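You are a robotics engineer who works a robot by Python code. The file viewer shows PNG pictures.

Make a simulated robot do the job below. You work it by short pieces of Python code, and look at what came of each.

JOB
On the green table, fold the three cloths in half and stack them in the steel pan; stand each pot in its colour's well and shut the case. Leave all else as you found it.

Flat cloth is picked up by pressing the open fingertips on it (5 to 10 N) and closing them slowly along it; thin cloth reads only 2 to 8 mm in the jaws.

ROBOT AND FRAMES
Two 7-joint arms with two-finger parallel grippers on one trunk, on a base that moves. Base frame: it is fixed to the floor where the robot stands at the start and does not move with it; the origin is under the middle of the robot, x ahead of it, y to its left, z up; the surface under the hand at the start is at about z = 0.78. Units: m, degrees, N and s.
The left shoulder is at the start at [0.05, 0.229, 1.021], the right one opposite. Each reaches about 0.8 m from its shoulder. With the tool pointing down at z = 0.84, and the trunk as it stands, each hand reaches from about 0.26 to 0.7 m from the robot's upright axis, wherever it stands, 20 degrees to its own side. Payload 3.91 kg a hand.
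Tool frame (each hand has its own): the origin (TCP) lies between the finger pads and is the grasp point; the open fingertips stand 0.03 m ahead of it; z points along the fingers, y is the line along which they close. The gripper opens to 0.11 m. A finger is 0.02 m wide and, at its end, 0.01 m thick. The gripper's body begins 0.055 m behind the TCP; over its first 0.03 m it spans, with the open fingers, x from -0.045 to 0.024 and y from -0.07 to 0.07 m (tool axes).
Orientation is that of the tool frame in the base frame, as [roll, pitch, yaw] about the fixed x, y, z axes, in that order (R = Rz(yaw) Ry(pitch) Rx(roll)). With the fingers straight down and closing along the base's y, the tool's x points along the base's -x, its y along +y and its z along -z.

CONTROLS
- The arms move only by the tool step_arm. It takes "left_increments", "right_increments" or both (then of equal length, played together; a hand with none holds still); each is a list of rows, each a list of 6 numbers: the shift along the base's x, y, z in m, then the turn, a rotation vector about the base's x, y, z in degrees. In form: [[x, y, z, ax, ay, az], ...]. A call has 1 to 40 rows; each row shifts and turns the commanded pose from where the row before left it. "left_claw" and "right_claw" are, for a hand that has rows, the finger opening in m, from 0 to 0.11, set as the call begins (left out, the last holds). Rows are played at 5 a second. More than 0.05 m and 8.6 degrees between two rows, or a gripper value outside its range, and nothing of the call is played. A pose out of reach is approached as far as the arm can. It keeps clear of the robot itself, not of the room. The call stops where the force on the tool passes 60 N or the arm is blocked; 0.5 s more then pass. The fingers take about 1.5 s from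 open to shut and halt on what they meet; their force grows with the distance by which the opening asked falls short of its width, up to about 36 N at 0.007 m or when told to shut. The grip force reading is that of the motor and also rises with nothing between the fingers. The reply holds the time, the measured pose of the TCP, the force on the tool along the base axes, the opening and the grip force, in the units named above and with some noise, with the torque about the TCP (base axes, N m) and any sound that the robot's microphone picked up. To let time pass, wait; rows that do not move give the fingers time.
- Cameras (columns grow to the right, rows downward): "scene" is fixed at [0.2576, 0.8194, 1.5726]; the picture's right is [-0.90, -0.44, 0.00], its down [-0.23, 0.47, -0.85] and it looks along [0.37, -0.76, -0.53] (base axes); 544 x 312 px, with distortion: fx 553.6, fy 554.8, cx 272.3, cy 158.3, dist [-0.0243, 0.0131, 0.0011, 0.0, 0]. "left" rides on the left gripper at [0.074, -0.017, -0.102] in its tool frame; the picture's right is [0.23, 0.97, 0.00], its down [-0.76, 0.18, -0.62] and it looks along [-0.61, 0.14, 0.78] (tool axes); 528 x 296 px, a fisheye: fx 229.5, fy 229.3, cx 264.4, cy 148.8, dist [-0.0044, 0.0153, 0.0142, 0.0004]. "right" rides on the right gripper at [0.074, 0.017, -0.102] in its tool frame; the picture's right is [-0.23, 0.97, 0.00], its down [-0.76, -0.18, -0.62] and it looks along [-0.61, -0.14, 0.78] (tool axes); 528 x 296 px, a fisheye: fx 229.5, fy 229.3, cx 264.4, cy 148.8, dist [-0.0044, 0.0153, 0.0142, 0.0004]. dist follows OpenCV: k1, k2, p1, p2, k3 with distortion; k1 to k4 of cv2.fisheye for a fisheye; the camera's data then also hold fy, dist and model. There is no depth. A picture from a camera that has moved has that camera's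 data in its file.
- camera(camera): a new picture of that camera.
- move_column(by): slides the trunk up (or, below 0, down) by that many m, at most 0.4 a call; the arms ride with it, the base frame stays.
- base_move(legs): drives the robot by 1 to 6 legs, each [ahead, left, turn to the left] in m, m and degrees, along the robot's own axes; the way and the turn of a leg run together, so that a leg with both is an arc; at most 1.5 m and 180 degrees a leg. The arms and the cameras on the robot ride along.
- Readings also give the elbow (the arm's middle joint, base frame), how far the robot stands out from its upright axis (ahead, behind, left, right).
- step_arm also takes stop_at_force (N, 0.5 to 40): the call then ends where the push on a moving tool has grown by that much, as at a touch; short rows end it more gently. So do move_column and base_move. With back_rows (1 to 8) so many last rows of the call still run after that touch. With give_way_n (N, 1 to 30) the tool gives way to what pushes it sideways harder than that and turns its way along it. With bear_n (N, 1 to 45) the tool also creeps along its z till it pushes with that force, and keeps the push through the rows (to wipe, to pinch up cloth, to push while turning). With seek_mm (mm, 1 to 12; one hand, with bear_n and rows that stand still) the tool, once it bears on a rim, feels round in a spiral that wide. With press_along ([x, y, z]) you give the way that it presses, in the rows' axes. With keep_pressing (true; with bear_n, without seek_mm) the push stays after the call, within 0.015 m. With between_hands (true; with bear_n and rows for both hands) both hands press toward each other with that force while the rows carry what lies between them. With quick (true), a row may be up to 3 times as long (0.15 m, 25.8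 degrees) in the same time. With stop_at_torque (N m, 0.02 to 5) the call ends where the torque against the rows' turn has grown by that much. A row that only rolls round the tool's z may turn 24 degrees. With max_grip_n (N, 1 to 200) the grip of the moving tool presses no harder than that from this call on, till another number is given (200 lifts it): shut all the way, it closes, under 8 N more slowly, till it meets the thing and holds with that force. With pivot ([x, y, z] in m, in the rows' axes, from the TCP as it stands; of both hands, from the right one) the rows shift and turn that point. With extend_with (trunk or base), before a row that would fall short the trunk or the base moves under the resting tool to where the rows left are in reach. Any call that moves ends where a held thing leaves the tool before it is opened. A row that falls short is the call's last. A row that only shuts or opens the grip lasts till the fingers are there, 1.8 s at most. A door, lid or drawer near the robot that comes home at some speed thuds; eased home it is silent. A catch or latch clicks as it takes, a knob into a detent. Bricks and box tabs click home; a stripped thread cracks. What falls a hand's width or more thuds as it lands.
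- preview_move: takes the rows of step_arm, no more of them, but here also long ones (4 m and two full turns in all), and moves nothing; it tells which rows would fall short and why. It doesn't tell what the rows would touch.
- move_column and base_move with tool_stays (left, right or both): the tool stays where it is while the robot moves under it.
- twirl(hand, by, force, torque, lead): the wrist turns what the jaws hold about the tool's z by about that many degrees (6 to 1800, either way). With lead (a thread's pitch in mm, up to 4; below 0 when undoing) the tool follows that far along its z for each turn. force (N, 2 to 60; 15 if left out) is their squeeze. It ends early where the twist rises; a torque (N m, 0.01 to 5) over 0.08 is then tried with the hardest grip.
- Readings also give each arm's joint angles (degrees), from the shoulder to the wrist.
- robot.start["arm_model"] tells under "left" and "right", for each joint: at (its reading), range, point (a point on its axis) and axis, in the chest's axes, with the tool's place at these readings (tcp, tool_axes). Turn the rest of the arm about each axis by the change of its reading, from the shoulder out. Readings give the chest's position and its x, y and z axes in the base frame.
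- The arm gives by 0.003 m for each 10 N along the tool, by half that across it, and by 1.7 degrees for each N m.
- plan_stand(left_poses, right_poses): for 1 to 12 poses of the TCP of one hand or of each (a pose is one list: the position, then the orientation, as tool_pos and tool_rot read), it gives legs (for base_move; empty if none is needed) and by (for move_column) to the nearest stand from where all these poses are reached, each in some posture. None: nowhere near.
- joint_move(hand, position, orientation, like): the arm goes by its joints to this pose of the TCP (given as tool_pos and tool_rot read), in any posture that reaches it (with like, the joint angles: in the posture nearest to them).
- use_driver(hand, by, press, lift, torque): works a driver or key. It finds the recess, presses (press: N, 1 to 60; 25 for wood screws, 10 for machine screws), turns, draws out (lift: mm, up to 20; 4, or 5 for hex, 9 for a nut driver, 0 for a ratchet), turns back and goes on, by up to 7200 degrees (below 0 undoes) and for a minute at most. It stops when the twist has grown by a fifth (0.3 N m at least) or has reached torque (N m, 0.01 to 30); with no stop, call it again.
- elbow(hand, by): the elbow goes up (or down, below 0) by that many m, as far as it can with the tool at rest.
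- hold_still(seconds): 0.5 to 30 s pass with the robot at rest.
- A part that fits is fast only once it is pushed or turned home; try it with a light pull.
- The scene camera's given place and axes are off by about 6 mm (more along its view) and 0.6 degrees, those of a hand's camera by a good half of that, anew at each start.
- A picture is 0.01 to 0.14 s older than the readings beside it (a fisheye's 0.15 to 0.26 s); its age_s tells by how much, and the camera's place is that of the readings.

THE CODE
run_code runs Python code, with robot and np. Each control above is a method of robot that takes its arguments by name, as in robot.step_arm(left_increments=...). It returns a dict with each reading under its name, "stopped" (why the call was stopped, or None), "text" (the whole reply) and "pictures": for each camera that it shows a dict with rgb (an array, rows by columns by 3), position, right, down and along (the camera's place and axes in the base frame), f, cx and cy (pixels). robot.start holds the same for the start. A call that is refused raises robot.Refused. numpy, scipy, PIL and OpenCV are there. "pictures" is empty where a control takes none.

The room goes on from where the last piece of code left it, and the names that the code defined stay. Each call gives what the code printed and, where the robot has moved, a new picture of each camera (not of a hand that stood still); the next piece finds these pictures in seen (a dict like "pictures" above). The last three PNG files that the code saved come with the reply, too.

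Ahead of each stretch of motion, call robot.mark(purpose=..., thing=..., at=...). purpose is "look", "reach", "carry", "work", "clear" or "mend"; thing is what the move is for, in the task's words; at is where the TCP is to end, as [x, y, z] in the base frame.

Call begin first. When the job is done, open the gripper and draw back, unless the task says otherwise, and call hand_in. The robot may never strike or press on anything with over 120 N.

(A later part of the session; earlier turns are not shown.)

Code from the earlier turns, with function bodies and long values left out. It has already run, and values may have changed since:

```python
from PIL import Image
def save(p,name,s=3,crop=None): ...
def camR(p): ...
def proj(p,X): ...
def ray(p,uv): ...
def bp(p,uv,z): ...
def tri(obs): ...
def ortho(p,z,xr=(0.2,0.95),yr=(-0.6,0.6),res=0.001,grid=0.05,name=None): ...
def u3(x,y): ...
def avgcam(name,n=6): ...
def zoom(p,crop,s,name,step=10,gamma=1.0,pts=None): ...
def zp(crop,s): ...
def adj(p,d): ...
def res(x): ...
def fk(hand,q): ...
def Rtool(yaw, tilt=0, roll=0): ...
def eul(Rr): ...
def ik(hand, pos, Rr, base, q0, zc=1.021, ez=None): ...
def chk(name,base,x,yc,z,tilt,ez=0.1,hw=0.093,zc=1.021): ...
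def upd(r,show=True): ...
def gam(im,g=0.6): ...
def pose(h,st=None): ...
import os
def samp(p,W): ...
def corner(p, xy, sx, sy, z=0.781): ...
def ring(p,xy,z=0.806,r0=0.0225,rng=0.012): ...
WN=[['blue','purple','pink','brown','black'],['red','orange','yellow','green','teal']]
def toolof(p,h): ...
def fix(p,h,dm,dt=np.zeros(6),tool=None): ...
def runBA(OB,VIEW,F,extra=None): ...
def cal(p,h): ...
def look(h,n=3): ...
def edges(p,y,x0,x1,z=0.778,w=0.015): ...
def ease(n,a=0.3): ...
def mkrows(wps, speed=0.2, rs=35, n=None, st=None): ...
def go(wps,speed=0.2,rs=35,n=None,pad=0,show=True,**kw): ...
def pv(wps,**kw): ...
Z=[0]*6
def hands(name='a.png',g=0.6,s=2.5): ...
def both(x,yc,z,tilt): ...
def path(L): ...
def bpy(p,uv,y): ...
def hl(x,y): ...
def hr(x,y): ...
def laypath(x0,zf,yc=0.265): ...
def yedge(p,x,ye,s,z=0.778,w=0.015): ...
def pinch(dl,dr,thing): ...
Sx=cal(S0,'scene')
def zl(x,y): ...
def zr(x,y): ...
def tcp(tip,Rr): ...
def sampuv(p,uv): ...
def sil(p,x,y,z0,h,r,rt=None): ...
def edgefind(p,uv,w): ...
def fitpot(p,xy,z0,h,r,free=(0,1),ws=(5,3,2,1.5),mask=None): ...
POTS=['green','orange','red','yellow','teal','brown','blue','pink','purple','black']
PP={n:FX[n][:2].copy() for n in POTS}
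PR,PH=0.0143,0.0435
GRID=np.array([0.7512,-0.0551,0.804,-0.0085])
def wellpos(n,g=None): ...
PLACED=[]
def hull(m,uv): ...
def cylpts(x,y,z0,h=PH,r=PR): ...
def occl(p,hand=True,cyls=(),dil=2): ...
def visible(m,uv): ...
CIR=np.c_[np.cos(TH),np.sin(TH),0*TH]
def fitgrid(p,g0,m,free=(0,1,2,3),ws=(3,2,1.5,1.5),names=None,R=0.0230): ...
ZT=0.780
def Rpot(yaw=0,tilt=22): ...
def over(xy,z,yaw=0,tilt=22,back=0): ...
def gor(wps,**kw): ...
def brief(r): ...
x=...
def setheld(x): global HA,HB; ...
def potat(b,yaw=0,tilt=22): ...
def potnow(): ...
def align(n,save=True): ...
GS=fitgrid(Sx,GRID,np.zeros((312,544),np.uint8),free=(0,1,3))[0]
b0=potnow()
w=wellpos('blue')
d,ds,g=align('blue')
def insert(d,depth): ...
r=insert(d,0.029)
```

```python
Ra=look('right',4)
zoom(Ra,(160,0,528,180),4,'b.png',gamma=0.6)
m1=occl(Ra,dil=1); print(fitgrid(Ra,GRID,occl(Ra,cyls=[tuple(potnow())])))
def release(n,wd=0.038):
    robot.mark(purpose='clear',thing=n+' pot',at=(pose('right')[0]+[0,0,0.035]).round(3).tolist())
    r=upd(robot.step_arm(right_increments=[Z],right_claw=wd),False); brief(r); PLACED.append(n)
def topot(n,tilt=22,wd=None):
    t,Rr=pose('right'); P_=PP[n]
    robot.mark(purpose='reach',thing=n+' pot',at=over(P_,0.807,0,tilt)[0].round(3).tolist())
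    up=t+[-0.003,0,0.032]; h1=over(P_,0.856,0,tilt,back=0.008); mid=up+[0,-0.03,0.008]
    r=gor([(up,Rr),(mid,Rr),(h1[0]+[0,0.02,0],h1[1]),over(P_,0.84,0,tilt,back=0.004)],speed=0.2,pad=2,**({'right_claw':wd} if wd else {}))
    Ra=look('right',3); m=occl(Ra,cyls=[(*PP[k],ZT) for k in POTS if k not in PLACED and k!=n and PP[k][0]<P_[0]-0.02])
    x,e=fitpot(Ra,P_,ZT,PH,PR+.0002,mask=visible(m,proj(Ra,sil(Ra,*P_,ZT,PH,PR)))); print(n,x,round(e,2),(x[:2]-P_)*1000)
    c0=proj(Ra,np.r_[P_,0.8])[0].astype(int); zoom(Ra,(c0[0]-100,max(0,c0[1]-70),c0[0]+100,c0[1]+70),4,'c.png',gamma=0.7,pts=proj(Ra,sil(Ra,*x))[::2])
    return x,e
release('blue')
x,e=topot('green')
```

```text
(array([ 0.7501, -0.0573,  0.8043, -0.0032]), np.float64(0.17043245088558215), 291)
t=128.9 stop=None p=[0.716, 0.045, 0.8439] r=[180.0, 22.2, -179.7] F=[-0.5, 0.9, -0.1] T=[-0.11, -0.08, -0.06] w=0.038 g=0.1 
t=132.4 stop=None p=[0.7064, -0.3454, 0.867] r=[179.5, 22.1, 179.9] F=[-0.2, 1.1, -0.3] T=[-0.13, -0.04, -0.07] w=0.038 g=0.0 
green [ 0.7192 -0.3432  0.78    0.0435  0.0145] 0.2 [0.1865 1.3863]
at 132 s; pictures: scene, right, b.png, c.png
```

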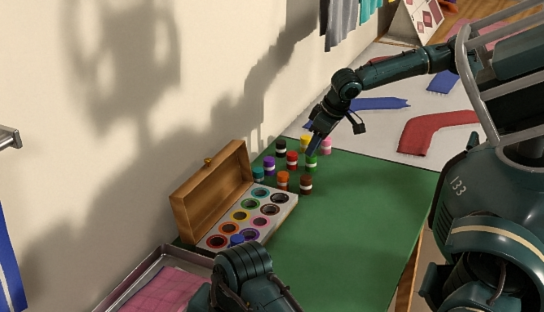

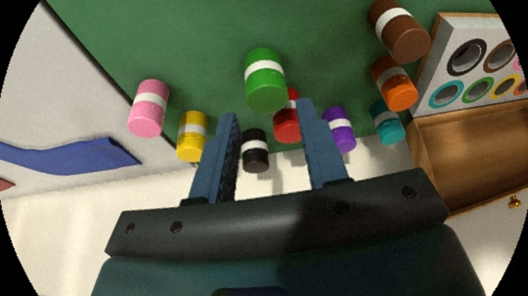

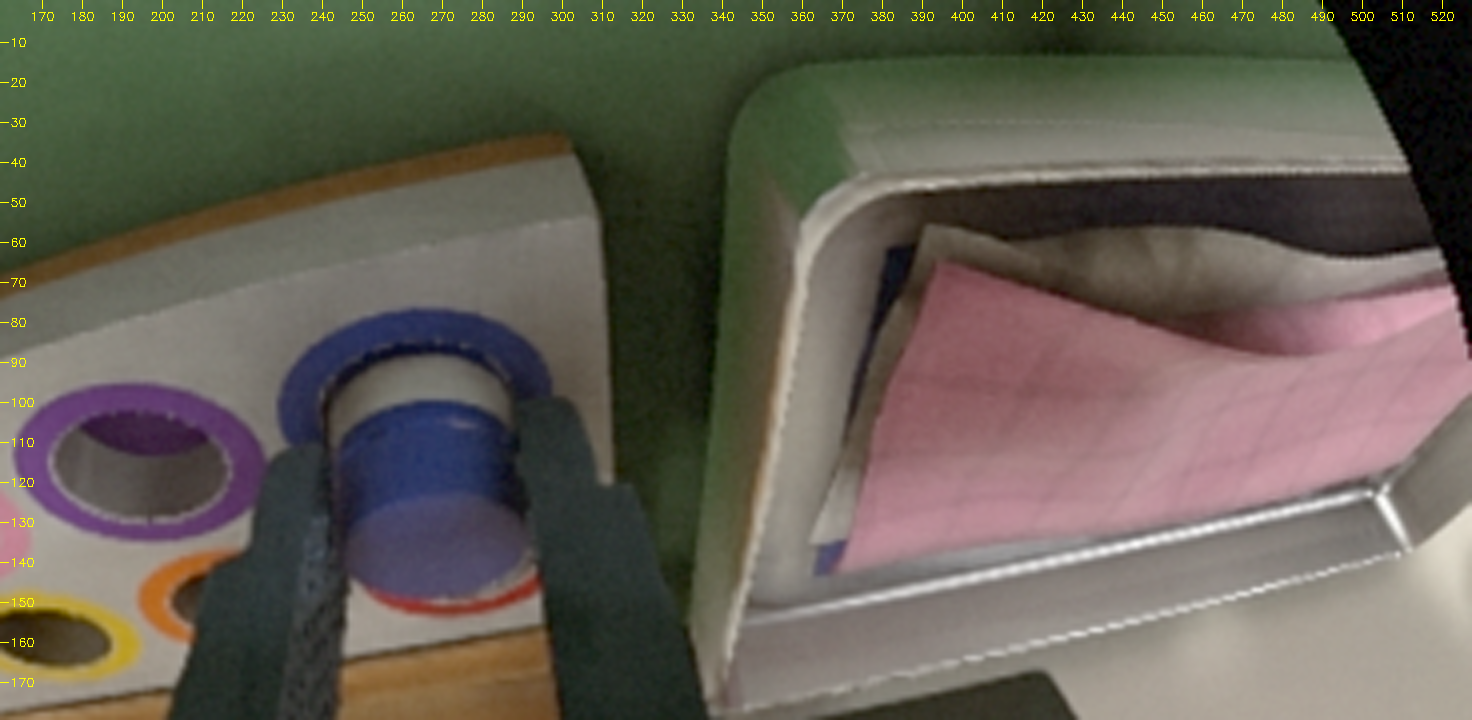

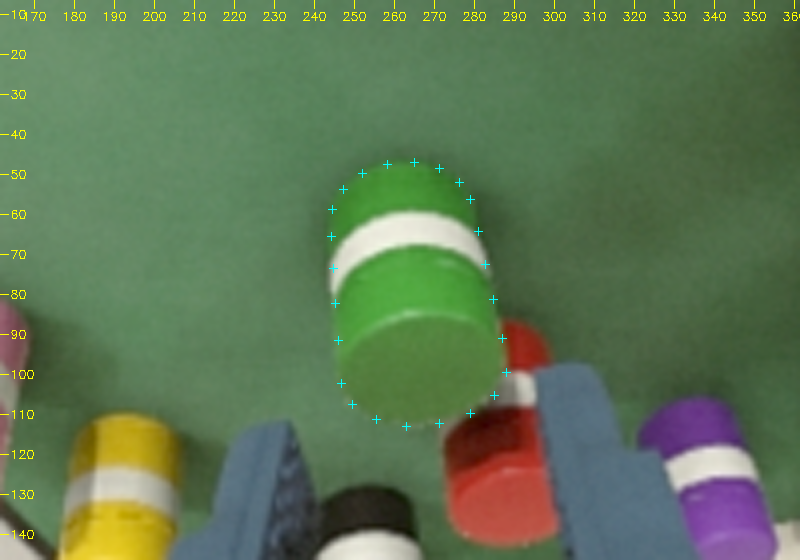

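```python
def grip(n,xy,tilt=22):
    PP[n]=np.array(xy[:2])
    r=gor([over(PP[n],0.807,0,tilt)],speed=0.07,pad=1)
    r=upd(robot.step_arm(right_increments=[Z]*2,right_claw=0,max_grip_n=15),False); brief(r)
    Ra=look('right',3); m=occl(Ra,dil=1,cyls=[(*PP[k],ZT) for k in POTS if k not in PLACED and k!=n and PP[k][0]<PP[n][0]-0.02])
    x,e=fitpot(Ra,PP[n],ZT,PH,PR,mask=visible(m,proj(Ra,sil(Ra,*PP[n],ZT,PH,PR))),ws=(3,2,1.5)); setheld(x); print('held',x,round(e,2),HB)
    return 0.026<r['right_gripper_width']<0.031 and np.linalg.norm(x[:2]-PP[n])<0.003
WOFF=np.array([-0.001,-0.002])
def carry(n,tilt=22,tilt0=None):
    tilt0=tilt0 or tilt
    b0=potnow(); w=wellpos(n); w[:2]+=WOFF
    robot.mark(purpose='carry',thing=n+' pot',at=potat([w[0],w[1],0.789],0,tilt)[0].round(3).tolist())
    u=(w[:2]-b0[:2]); L=np.linalg.norm(u); u/=L
    r=gor([potat([b0[0],b0[1],0.826],0,tilt),potat([*(b0[:2]+u*0.025),0.846],0,tilt),potat([*(w[:2]-u*0.022),0.846],0,tilt),potat([w[0],w[1],0.826],0,tilt),potat([w[0],w[1],0.812],0,tilt)],speed=0.17,pad=2)
    return align(n)
if grip('green',x): d,ds,g=carry('green')
```

```text
t=133.8 stop=None p=[0.7112, -0.3424, 0.8352] r=[-179.8, 21.8, -179.9] F=[-0.3, 0.9, -0.1] T=[-0.11, -0.06, -0.06] w=0.038 g=0.2 
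t=134.8 stop=None p=[0.7112, -0.3425, 0.8352] r=[-179.8, 21.8, -179.9] F=[-0.4, 0.7, 0.1] T=[-0.09, -0.05, -0.06] w=0.029 g=13.9 
held [ 0.7195 -0.3426  0.78    0.0435  0.0143] 0.08 [0.0128 0.0001 0.0543]
t=137.9 stop=None p=[0.7676, -0.1084, 0.8674] r=[-179.7, 22.3, -179.9] F=[-0.1, 0.8, -0.1] T=[-0.1, -0.01, -0.06] w=0.029 g=13.6 
hand: grid [ 0.7511 -0.0564  0.8036 -0.0076] 0.18 304 pot slip [-0.7428 -0.2577] 0.13 -> need mm [0.6612 1.1895] height 8.7
scene: need mm [ 1.4563 -2.959 ] 0.01 24
at 138 s; pictures: scene, right, a.png
```

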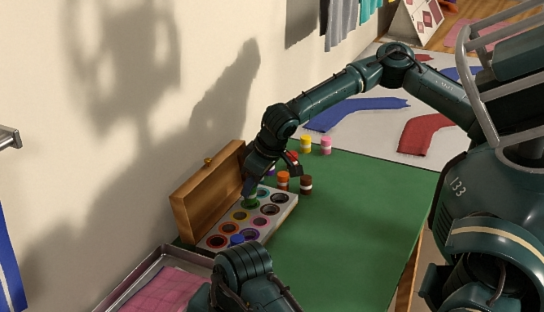

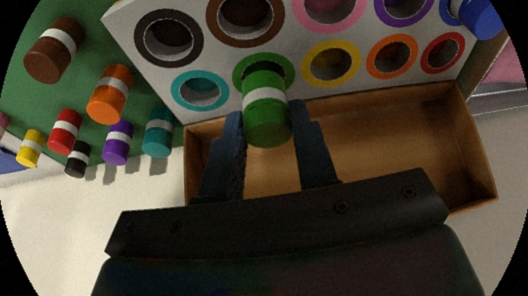

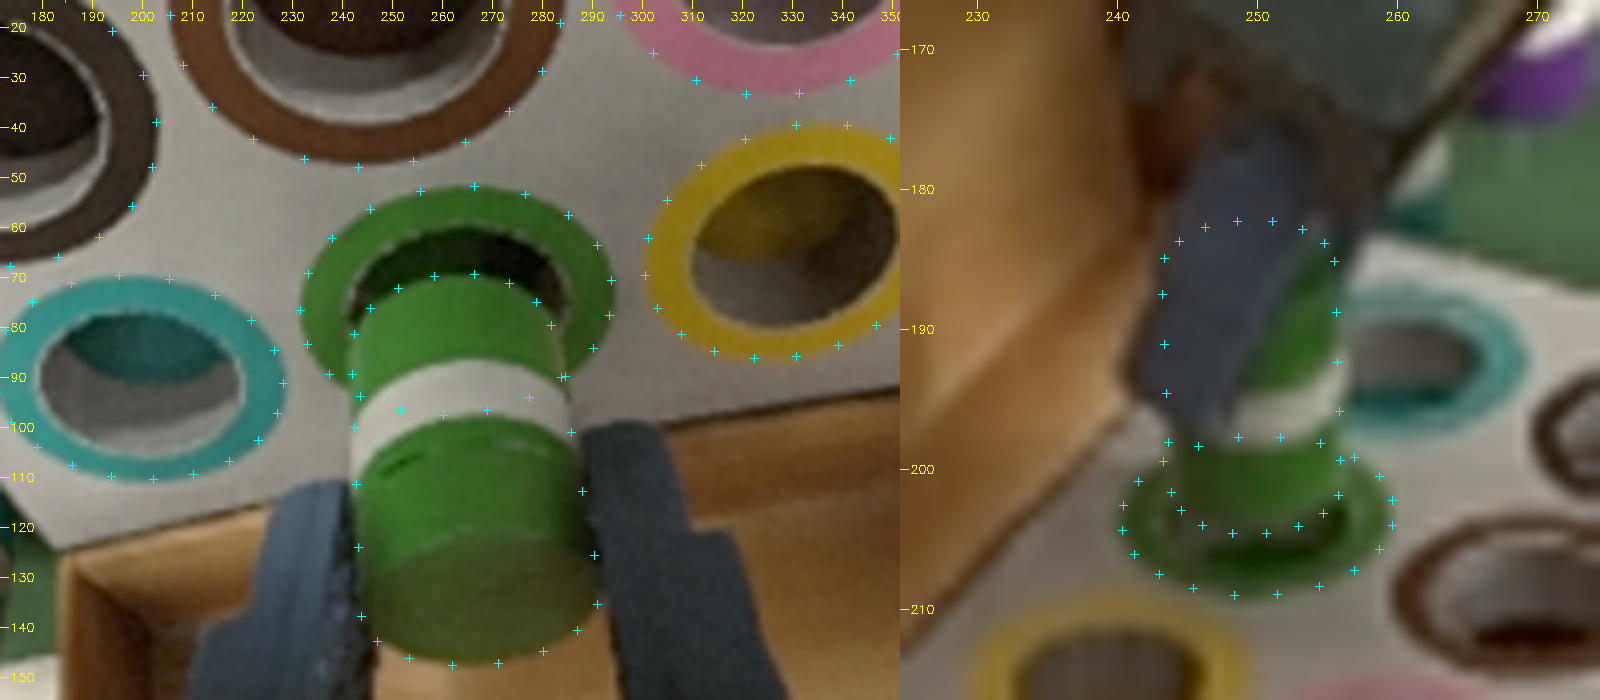

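```python
def seat(n,d,g,wd=0.038):
    r=insert(d,float(potnow()[2]-g[2])+0.0195)
    ok=potnow()[2]<g[2]-0.012
    if ok: release(n,wd)
    else: print('NOT SEATED')
    return ok
def fetch(n,tilt=22):
    x,e=topot(n,tilt)
    if np.linalg.norm(x[:2]-PP[n])>0.004 or e>0.4: print('CHECK FIT'); return None
    if not grip(n,x,tilt): print('CHECK GRIP'); return None
    return carry(n,tilt)
WOFF=np.array([-0.0005,-0.0015])
if seat('green',d,g): A=fetch('orange')
```

```text
t=140.2 stop=stopped in row 8 (right hand): the force on the tool changed by as much as was asked; the commanded pose now lies on the row's line, as far along as the tool got p=[0.768, -0.1072, 0.8449] r=[-179.7, 22.3, -179.9] F=[-0.3, 1.0, 0.5] T=[-0.13, -0.04, -0.07] w=0.029 g=13.2 ["stopped in row 8 (right hand): the force on the tool changed by as much as was asked; the commanded pose now lies on the row's line, as far along as the tool got"]
pot bottom [ 0.7768 -0.1074  0.7898]
t=140.7 stop=None p=[0.768, -0.1072, 0.8448] r=[-179.7, 22.3, -179.9] F=[-0.2, 1.1, 0.4] T=[-0.13, -0.02, -0.07] w=0.038 g=0.1 
t=142.4 stop=None p=[0.7366, -0.2326, 0.8679] r=[179.9, 21.7, -179.9] F=[-0.3, 1.0, 0.1] T=[-0.13, -0.04, -0.07] w=0.038 g=0.0 
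orange [ 0.7481 -0.2316  0.78    0.0435  0.0145] 0.09 [-0.5512  1.198 ]
t=143.6 stop=None p=[0.7406, -0.232, 0.8351] r=[179.7, 22.1, 179.4] F=[-0.3, 1.1, 0.1] T=[-0.14, -0.04, -0.08] w=0.038 g=0.0 
t=144.8 stop=None p=[0.7404, -0.2318, 0.835] r=[-179.8, 22.3, 179.6] F=[0.0, 1.0, 0.0] T=[-0.14, -0.02, -0.08] w=0.029 g=13.8 
held [ 0.748  -0.2315  0.78    0.0435  0.0143] 0.11 [0.0138 0.0005 0.0538]
t=147.7 stop=None p=[0.7691, -0.0063, 0.8671] r=[179.6, 21.8, -179.7] F=[-0.3, 1.2, -0.3] T=[-0.15, -0.04, -0.09] w=0.029 g=13.6 
hand: grid [ 0.7511 -0.0561  0.8041 -0.0077] 0.21 306 pot slip [ 0.3643 -0.3104] 0.14 -> need mm [0.4367 0.4409] height 7.9
scene: need mm [ 0.2317 -0.9772] 0.0 23
at 148 s; pictures: scene, right, c.png, a.png
```

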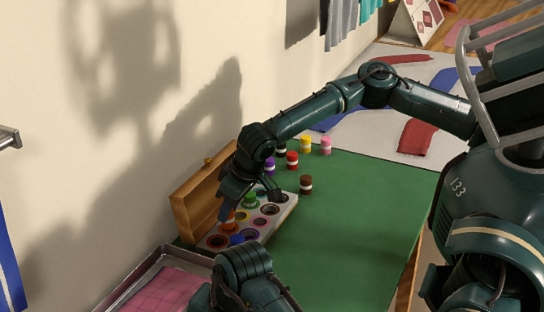

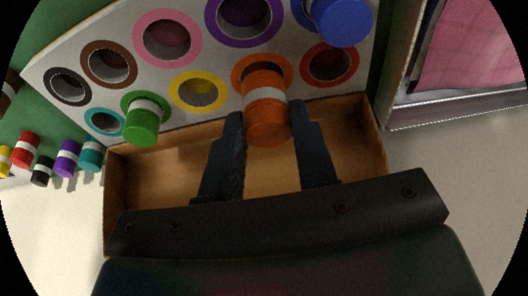

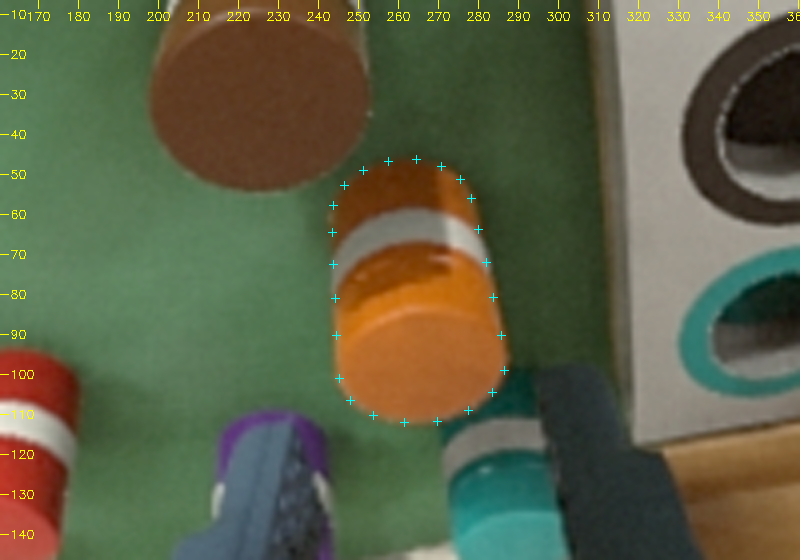

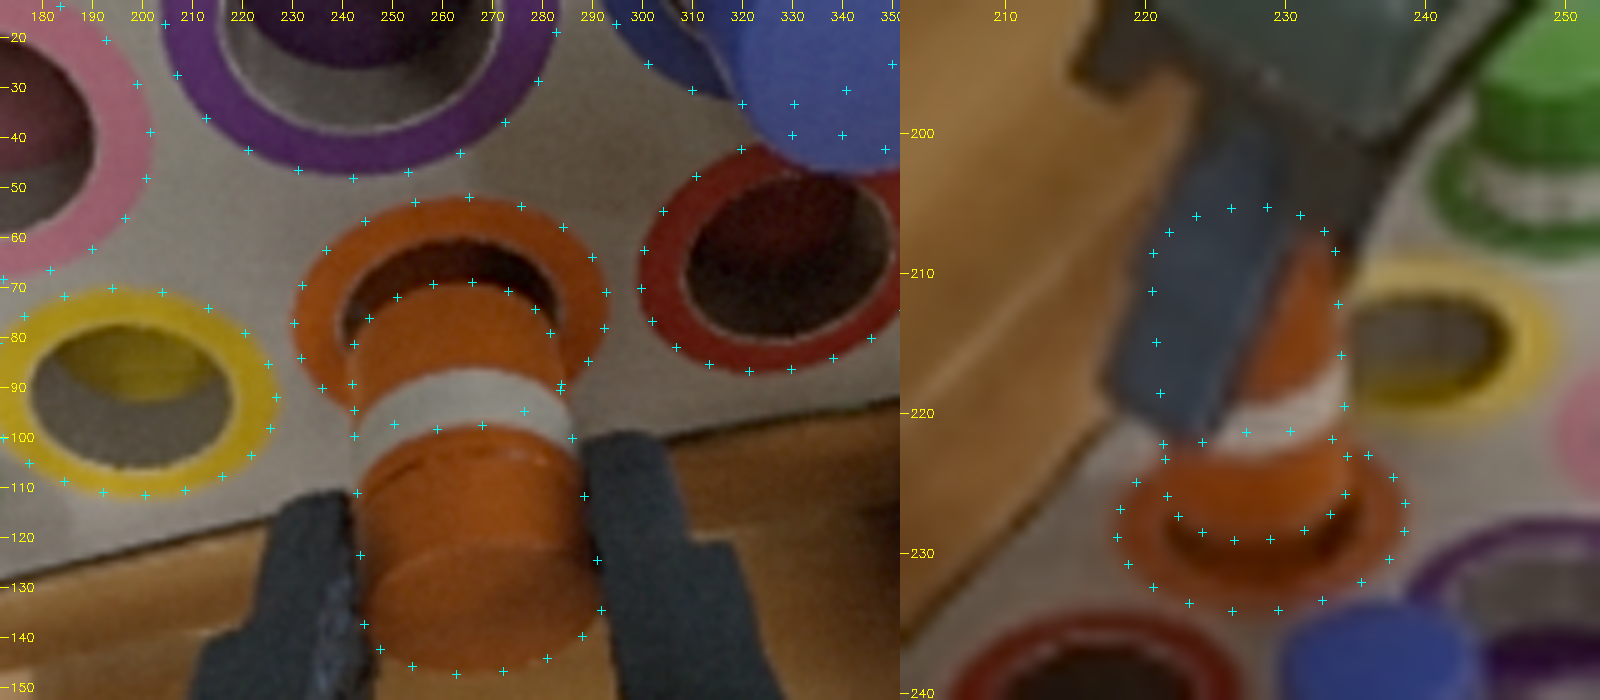

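```python
d,ds,g=A
if seat('orange',d,g): A=fetch('red')
```

```text
t=150.0 stop=stopped in row 8 (right hand): the force on the tool changed by as much as was asked; the commanded pose now lies on the row's line, as far along as the tool got p=[0.7694, -0.0057, 0.8452] r=[179.6, 21.7, -179.7] F=[-0.5, 1.4, 0.7] T=[-0.14, -0.07, -0.08] w=0.029 g=13.3 ["stopped in row 8 (right hand): the force on the tool changed by as much as was asked; the commanded pose now lies on the row's line, as far along as the tool got"]
pot bottom [ 0.7764 -0.0048  0.7901]
t=150.5 stop=None p=[0.7693, -0.0058, 0.8451] r=[179.6, 21.7, 179.7] F=[0.0, 0.9, 0.1] T=[-0.12, 0.0, -0.07] w=0.038 g=0.1 
t=153.6 stop=None p=[0.7569, -0.3336, 0.8673] r=[-179.9, 22.2, -179.4] F=[0.0, 0.9, -0.1] T=[-0.11, -0.01, -0.07] w=0.038 g=0.0 
red [ 0.7693 -0.3323  0.78    0.0435  0.0145] 0.11 [0.5022 1.1774]
t=154.8 stop=None p=[0.7613, -0.3322, 0.8347] r=[-179.7, 21.7, -179.9] F=[0.1, 0.9, 0.0] T=[-0.11, -0.01, -0.07] w=0.038 g=0.1 
t=156.0 stop=None p=[0.7612, -0.3324, 0.8353] r=[-179.7, 21.7, -179.9] F=[-0.2, 0.8, -0.2] T=[-0.09, -0.04, -0.06] w=0.029 g=13.0 
held [ 0.7696 -0.3323  0.78    0.0435  0.0143] 0.06 [0.0126 0.0003 0.0545]
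t=160.1 stop=None p=[0.7686, 0.0447, 0.8672] r=[180.0, 22.2, 179.9] F=[0.1, 1.0, -0.3] T=[-0.12, -0.01, -0.07] w=0.029 g=13.6 
hand: grid [ 0.7511 -0.0564  0.8046 -0.007 ] 0.21 288 pot slip [-0.075  0.004] 0.16 -> need mm [-0.0149  0.627 ] height 7.4
scene: need mm [-0.4767 -0.293 ] 0.0 24
at 160 s; pictures: scene, right, c.png, a.png
```

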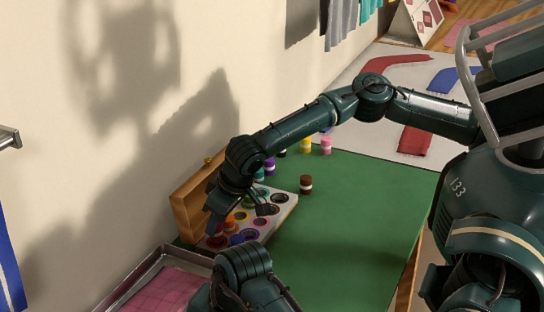

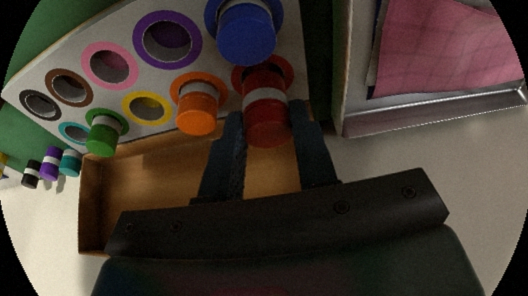

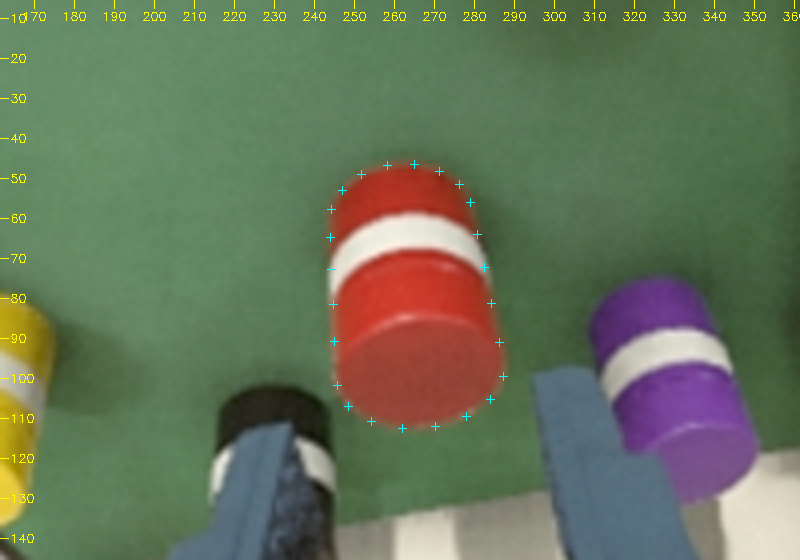

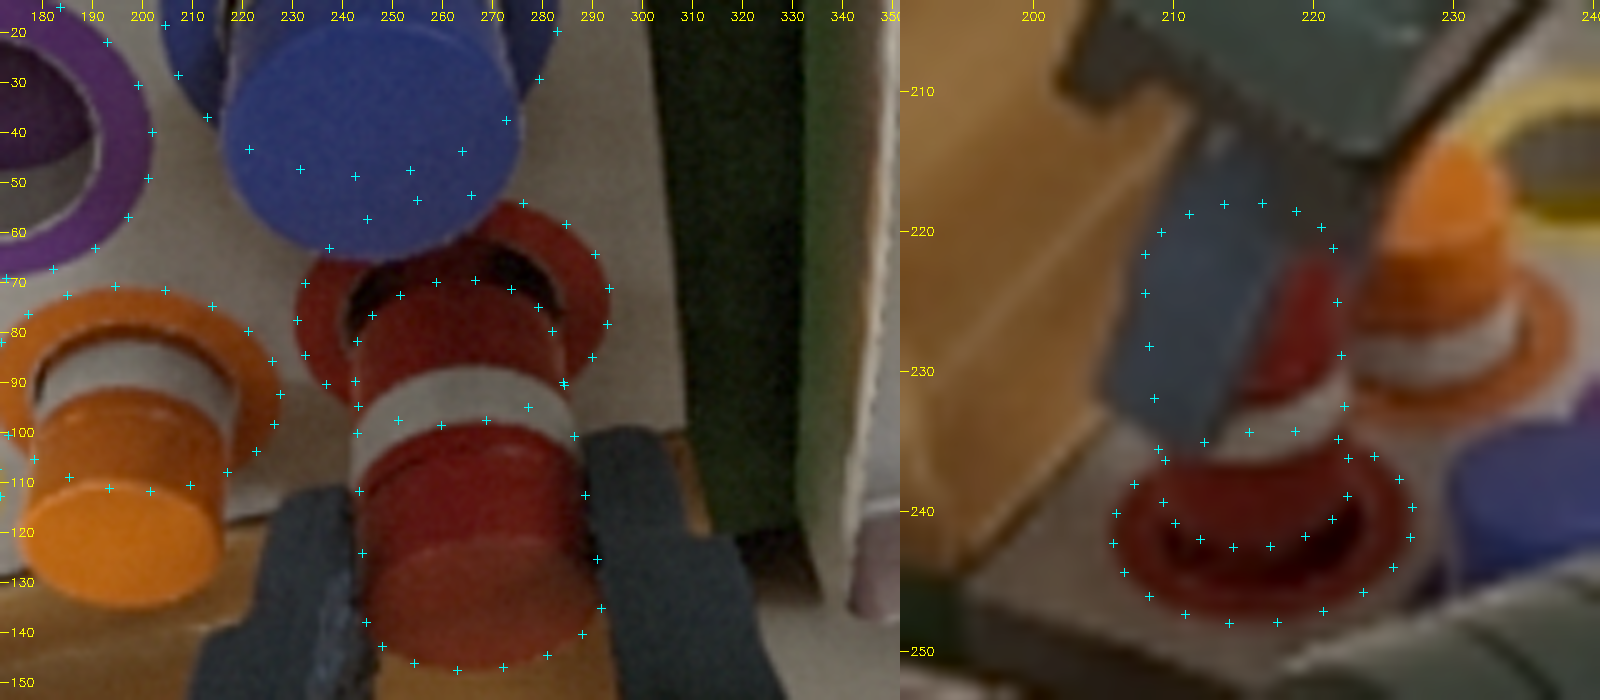

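```python
for n in POTS:
    if n not in PLACED: PP[n]=PP[n]+[0,0.0012]
d,ds,g=A
if seat('red',d,g): A=fetch('yellow')
```

```text
t=162.2 stop=stopped in row 7 (right hand): the force on the tool changed by as much as was asked; the commanded pose now lies on the row's line, as far along as the tool got p=[0.7684, 0.0454, 0.8452] r=[180.0, 22.2, -180.0] F=[-0.1, 0.8, 0.7] T=[-0.1, -0.01, -0.06] w=0.029 g=13.2 ["stopped in row 7 (right hand): the force on the tool changed by as much as was asked; the commanded pose now lies on the row's line, as far along as the tool got"]
pot bottom [0.7773 0.0457 0.79  ]
t=162.8 stop=None p=[0.7684, 0.0454, 0.8451] r=[180.0, 22.2, -180.0] F=[0.0, 0.7, 0.0] T=[-0.09, -0.02, -0.05] w=0.038 g=0.0 
t=166.9 stop=None p=[0.7585, -0.4296, 0.8677] r=[179.5, 22.0, 179.9] F=[-0.2, 0.8, 0.1] T=[-0.1, -0.03, -0.06] w=0.038 g=0.0 
yellow [ 0.7732 -0.4292  0.78    0.0435  0.0145] 0.15 [3.0609 0.204 ]
t=168.0 stop=None p=[0.7647, -0.4282, 0.8347] r=[-179.8, 21.7, 179.7] F=[0.0, 1.2, 0.1] T=[-0.15, -0.01, -0.08] w=0.038 g=0.1 
t=169.2 stop=None p=[0.7647, -0.4283, 0.8349] r=[-179.7, 21.8, 179.7] F=[0.1, 1.1, 0.2] T=[-0.15, 0.01, -0.09] w=0.029 g=13.5 
held [ 0.7729 -0.4284  0.78    0.0435  0.0143] 0.15 [0.0128 0.0002 0.054 ]
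t=173.3 stop=None p=[0.7679, -0.0573, 0.8661] r=[-179.9, 22.1, 180.0] F=[-0.1, 1.3, -0.2] T=[-0.15, -0.01, -0.08] w=0.029 g=13.8 
hand: grid [ 0.751  -0.0567  0.8037 -0.0077] 0.2 261 pot slip [-0.4118 -0.1907] 0.1 -> need mm [0.6017 0.4709] height 7.6
scene: need mm [ 0.5771 -1.218 ] 0.0 23
at 173 s; pictures: scene, right, c.png, a.png
```

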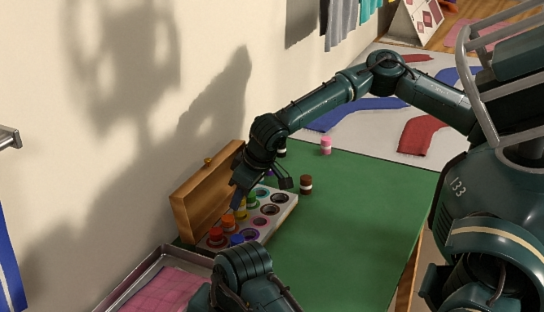

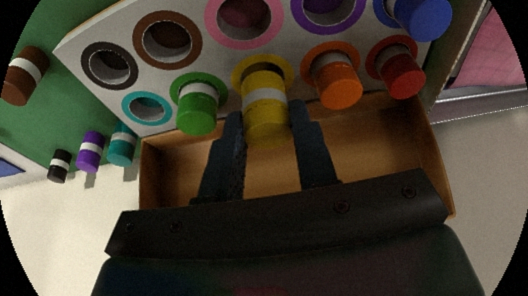

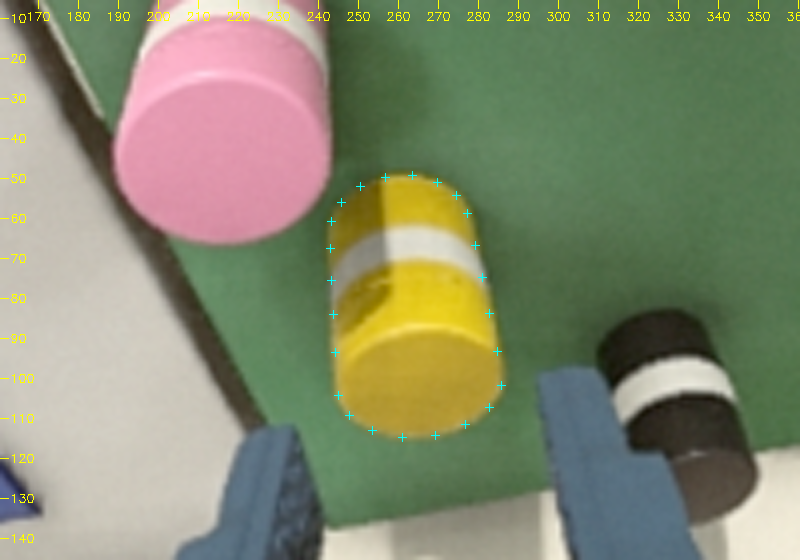

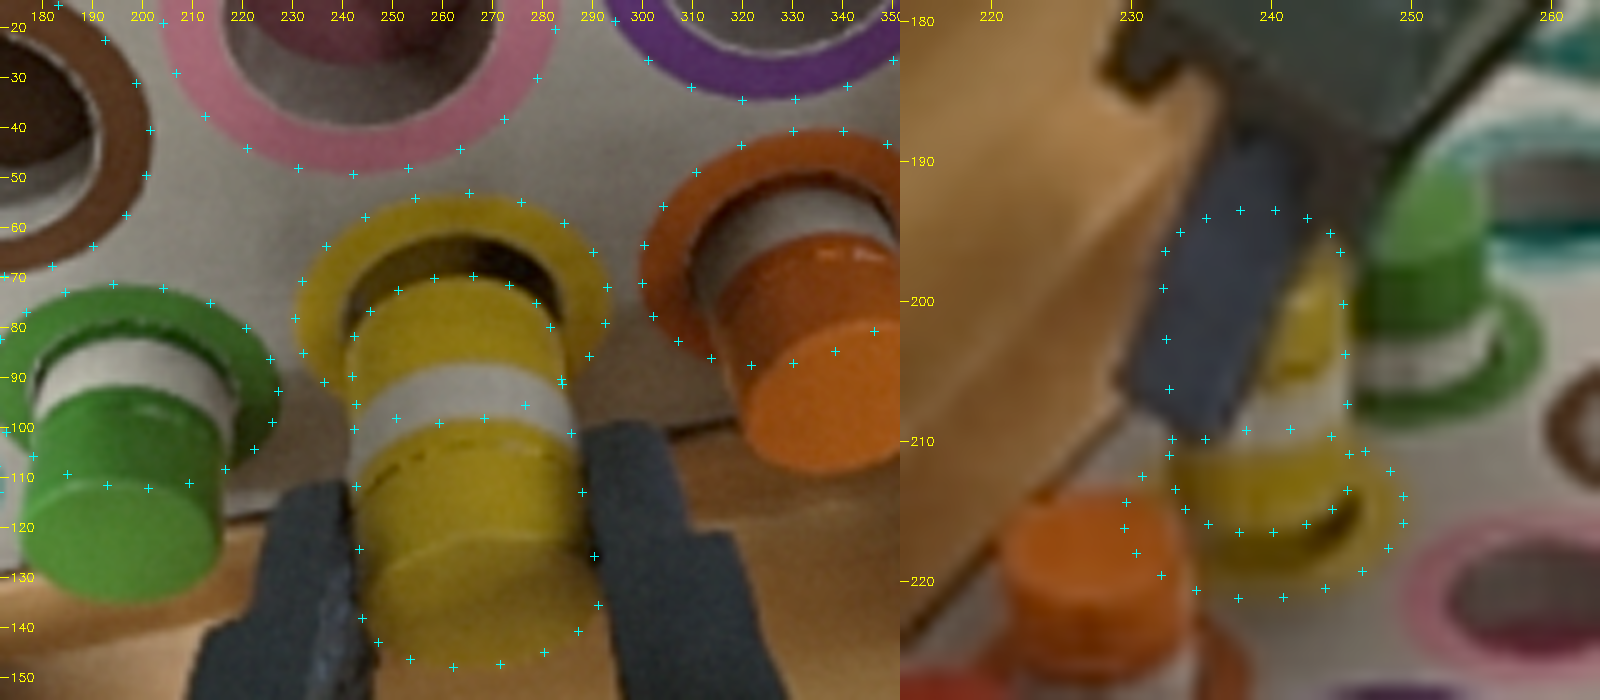

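```python
d,ds,g=A
if seat('yellow',d,g):
    n='teal'; t,Rr=pose('right'); P_=PP[n]
    robot.mark(purpose='reach',thing='teal pot',at=over(P_,0.807,30)[0].round(3).tolist())
    up=t+[-0.003,0,0.032]
    r=gor([(up,Rr),(up+[0,-0.03,0.008],Rr),over([0.785,-0.215],0.856,25),over(P_,0.84,30,back=0.004)],speed=0.15,pad=2)
    Ra=look('right',3); m=occl(Ra)
    x,e=fitpot(Ra,P_,ZT,PH,PR+.0002,mask=visible(m,proj(Ra,sil(Ra,*P_,ZT,PH,PR)))); print(n,x,round(e,2),(x[:2]-P_)*1000)
    zoom(Ra,(160,0,420,200),4,'c.png',gamma=0.7,pts=proj(Ra,sil(Ra,*x))[::2])
    zoom(look('scene',3),(200,80,340,220),7,'b.png',gamma=0.7)
```

```text
t=175.6 stop=stopped in row 8 (right hand): the force on the tool changed by as much as was asked; the commanded pose now lies on the row's line, as far along as the tool got p=[0.7688, -0.0574, 0.8442] r=[-179.9, 22.1, 180.0] F=[-0.2, 0.9, 0.6] T=[-0.1, -0.05, -0.07] w=0.029 g=13.2 ["stopped in row 8 (right hand): the force on the tool changed by as much as was asked; the commanded pose now lies on the row's line, as far along as the tool got"]
pot bottom [ 0.7773 -0.0573  0.7893]
t=176.1 stop=None p=[0.7687, -0.0574, 0.8441] r=[-179.9, 22.1, 180.0] F=[-0.3, 1.0, 0.0] T=[-0.13, -0.05, -0.08] w=0.038 g=0.1 
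t=178.8 stop=None p=[0.803, -0.2283, 0.8682] r=[179.7, 21.9, -150.0] F=[-0.1, 1.1, -0.1] T=[-0.13, -0.02, -0.07] w=0.038 g=0.0 
teal [ 0.8149 -0.2204  0.78    0.0435  0.0145] 0.21 [1.5797 2.0611]
at 179 s; pictures: scene, right, c.png, b.png
```

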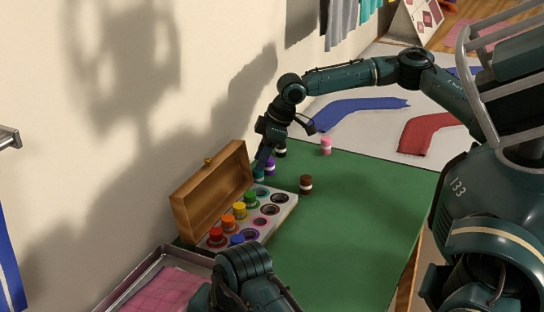

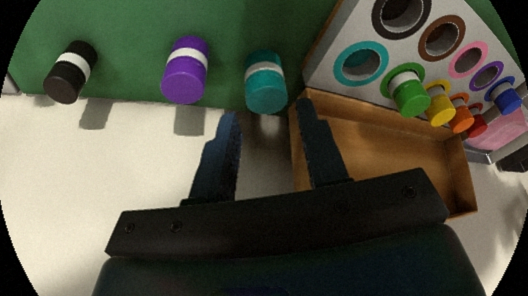

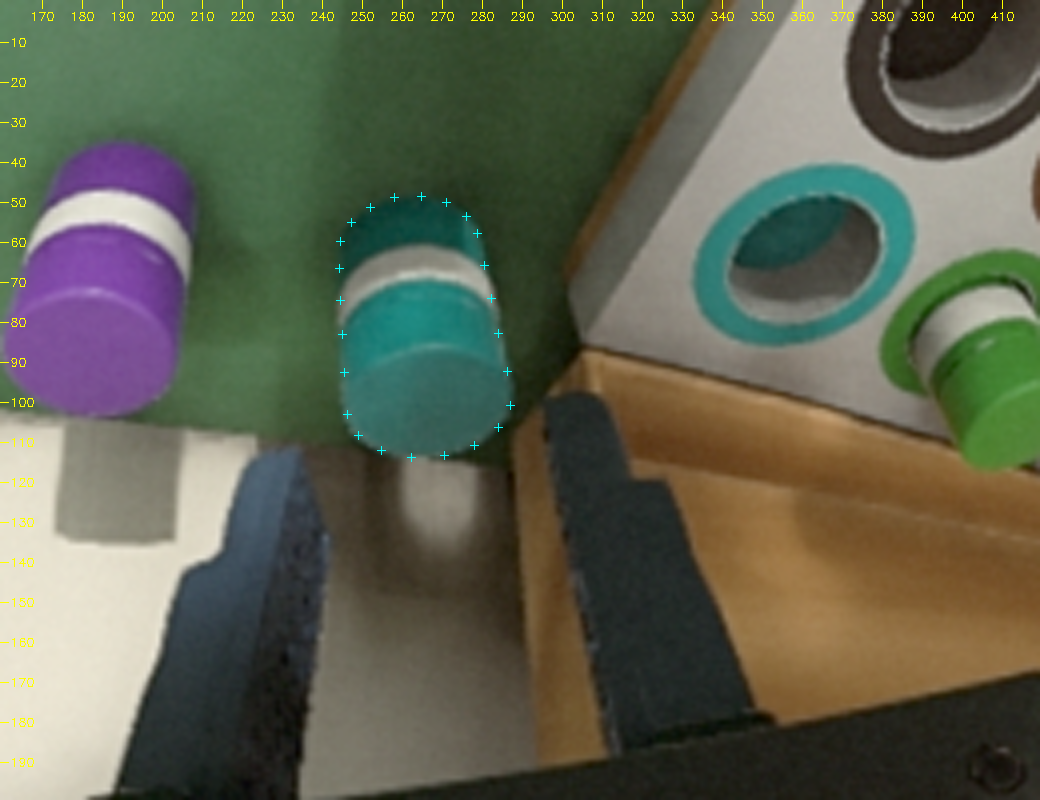

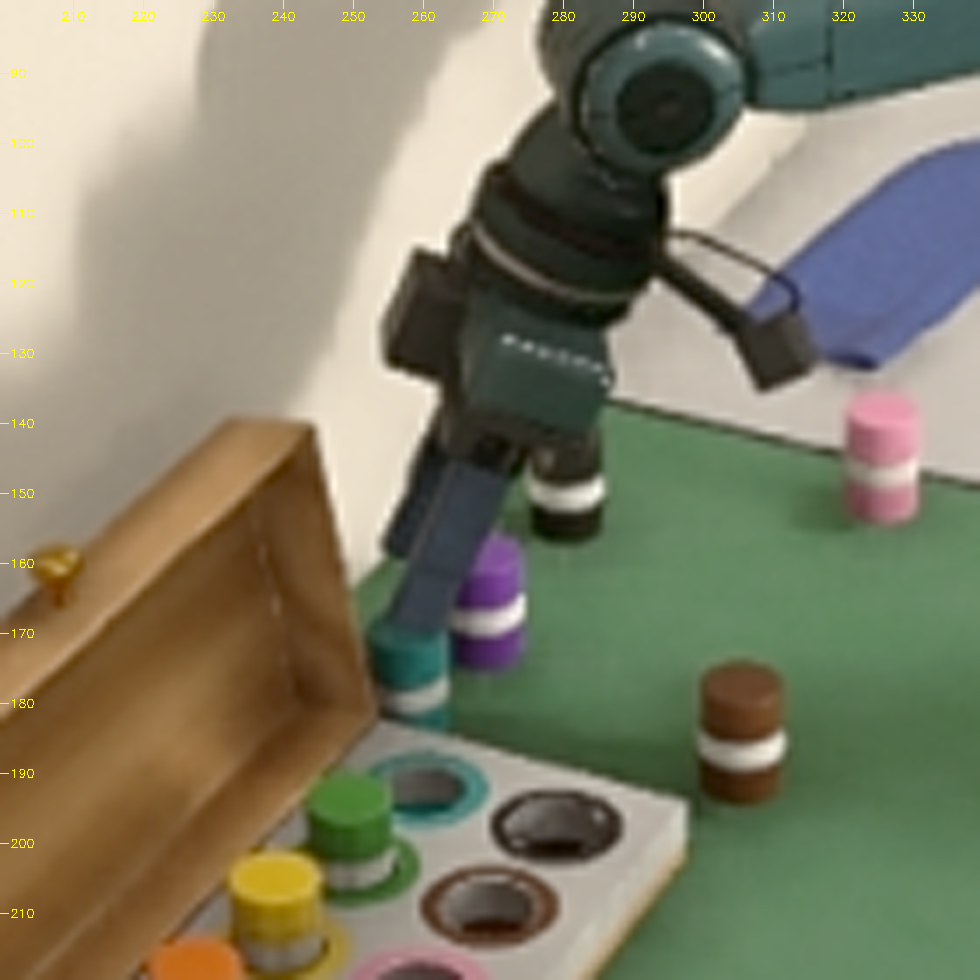

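```python
print('case corner',bp(Ra,[(305,85.5)],0.804))
PP['teal']=x[:2].copy()
r=gor([over(PP['teal'],0.808,30,back=0.001)],speed=0.06,stop_at_force=3)
if not r['stopped']:
    r=upd(robot.step_arm(right_increments=[Z]*2,right_claw=0,max_grip_n=15),False); brief(r)
    Ra=look('right',3); m=occl(Ra,dil=1)
    x,e=fitpot(Ra,PP[n],ZT,PH,PR,mask=visible(m,proj(Ra,sil(Ra,*PP[n],ZT,PH,PR))),ws=(3,2,1.5)); setheld(x); print('held',x,round(e,2),HB)
    if 0.026<r['right_gripper_width']<0.031:
        b0=potnow(); w=wellpos(n); w[:2]+=WOFF
        robot.mark(purpose='carry',thing='teal pot',at=potat([w[0],w[1],0.789])[0].round(3).tolist())
        r=gor([potat([b0[0]-0.002,b0[1]-0.001,0.80],30),potat([0.785,-0.215,0.828],22),potat([w[0],w[1]-0.012,0.828],3),potat([w[0],w[1],0.812],0)],speed=0.12,pad=2)
        A=align(n)
```

```text
case corner [[ 0.8104 -0.188   0.804 ]]
t=180.6 stop=None p=[0.8071, -0.225, 0.8359] r=[-180.0, 22.2, -149.9] F=[0.1, 1.1, 0.0] T=[-0.13, 0.01, -0.06] w=0.038 g=0.2 
t=181.8 stop=None p=[0.807, -0.2249, 0.8356] r=[-180.0, 22.1, -149.9] F=[0.1, 1.2, -0.1] T=[-0.14, -0.01, -0.07] w=0.029 g=13.2 
held [ 0.8146 -0.2204  0.78    0.0435  0.0143] 0.05 [0.0127 0.0001 0.0548]
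t=184.1 stop=None p=[0.7667, -0.1591, 0.8676] r=[-179.7, 22.0, -179.7] F=[-0.6, 1.1, -0.1] T=[-0.13, -0.07, -0.08] w=0.029 g=13.5 
hand: grid [ 0.7511 -0.0562  0.8043 -0.0074] 0.16 155 pot slip [-0.2455 -0.3096] 0.13 -> need mm [0.6757 0.9738] height 7.7
scene: need mm [ 1.0546 -1.8329] 0.0 19
at 184 s; pictures: scene, right, a.png
```

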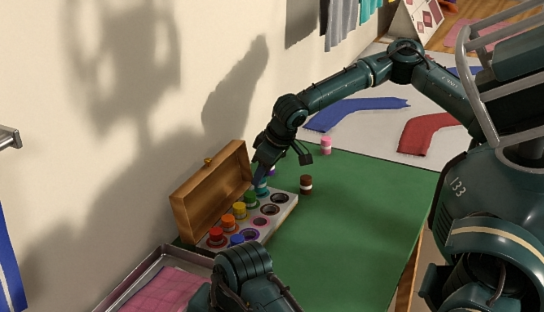

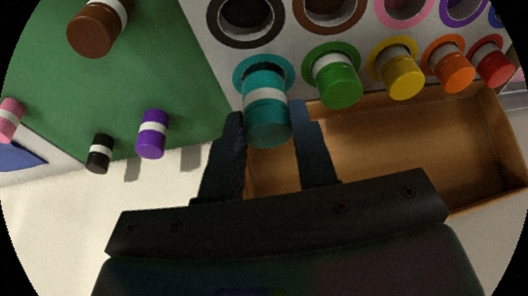

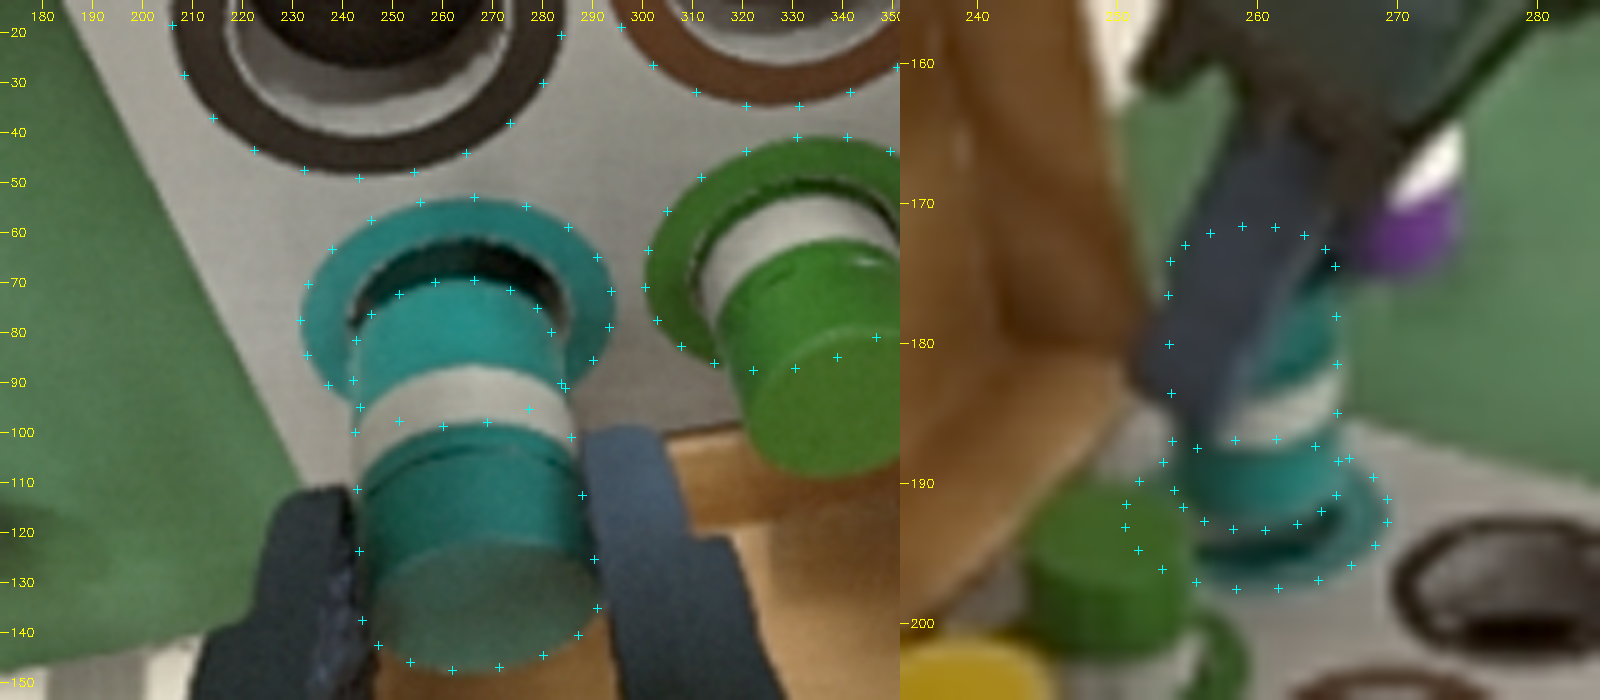

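```python
d,ds,g=A
WOFF=np.array([-0.0005,-0.001])
if seat('teal',d,g): A=fetch('purple')
```

```text
t=186.4 stop=stopped in row 8 (right hand): the force on the tool changed by as much as was asked; the commanded pose now lies on the row's line, as far along as the tool got p=[0.7675, -0.1574, 0.8452] r=[-179.8, 22.0, 179.8] F=[-0.2, 1.2, 0.4] T=[-0.14, -0.02, -0.08] w=0.029 g=13.8 ["stopped in row 8 (right hand): the force on the tool changed by as much as was asked; the commanded pose now lies on the row's line, as far along as the tool got"]
pot bottom [ 0.7763 -0.1575  0.7896]
t=187.0 stop=None p=[0.7679, -0.1582, 0.8454] r=[-179.8, 22.0, 179.8] F=[-0.4, 1.3, 0.1] T=[-0.16, -0.06, -0.09] w=0.038 g=0.2 
t=188.7 stop=None p=[0.7994, -0.2811, 0.8669] r=[180.0, 22.0, -179.7] F=[-0.4, 0.8, 0.0] T=[-0.1, -0.06, -0.07] w=0.038 g=0.1 
purple [ 0.8133 -0.2807  0.78    0.0435  0.0145] 0.11 [1.2219 0.623 ]
t=189.9 stop=None p=[0.8058, -0.281, 0.8357] r=[-180.0, 22.0, 179.8] F=[-0.2, 0.9, 0.3] T=[-0.11, -0.01, -0.07] w=0.038 g=0.1 
t=191.1 stop=None p=[0.8059, -0.2807, 0.8356] r=[-180.0, 22.0, 179.8] F=[-0.3, 1.0, 0.1] T=[-0.13, -0.03, -0.08] w=0.029 g=13.9 
held [ 0.8139 -0.2807  0.78    0.0435  0.0143] 0.06 [0.0134 0.0001 0.0546]
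t=194.6 stop=None p=[0.7176, -0.0044, 0.8672] r=[179.9, 22.0, -179.8] F=[-0.2, 0.7, -0.4] T=[-0.08, -0.04, -0.06] w=0.029 g=13.3 
hand: grid [ 0.7504 -0.0577  0.8037 -0.0025] 0.19 201 pot slip [-0.0428 -0.2169] 0.08 -> need mm [-0.5834 -2.1249] height 7.9
scene: need mm [-0.5079 -3.7462] 0.0 21
at 195 s; pictures: scene, right, c.png, a.png
```

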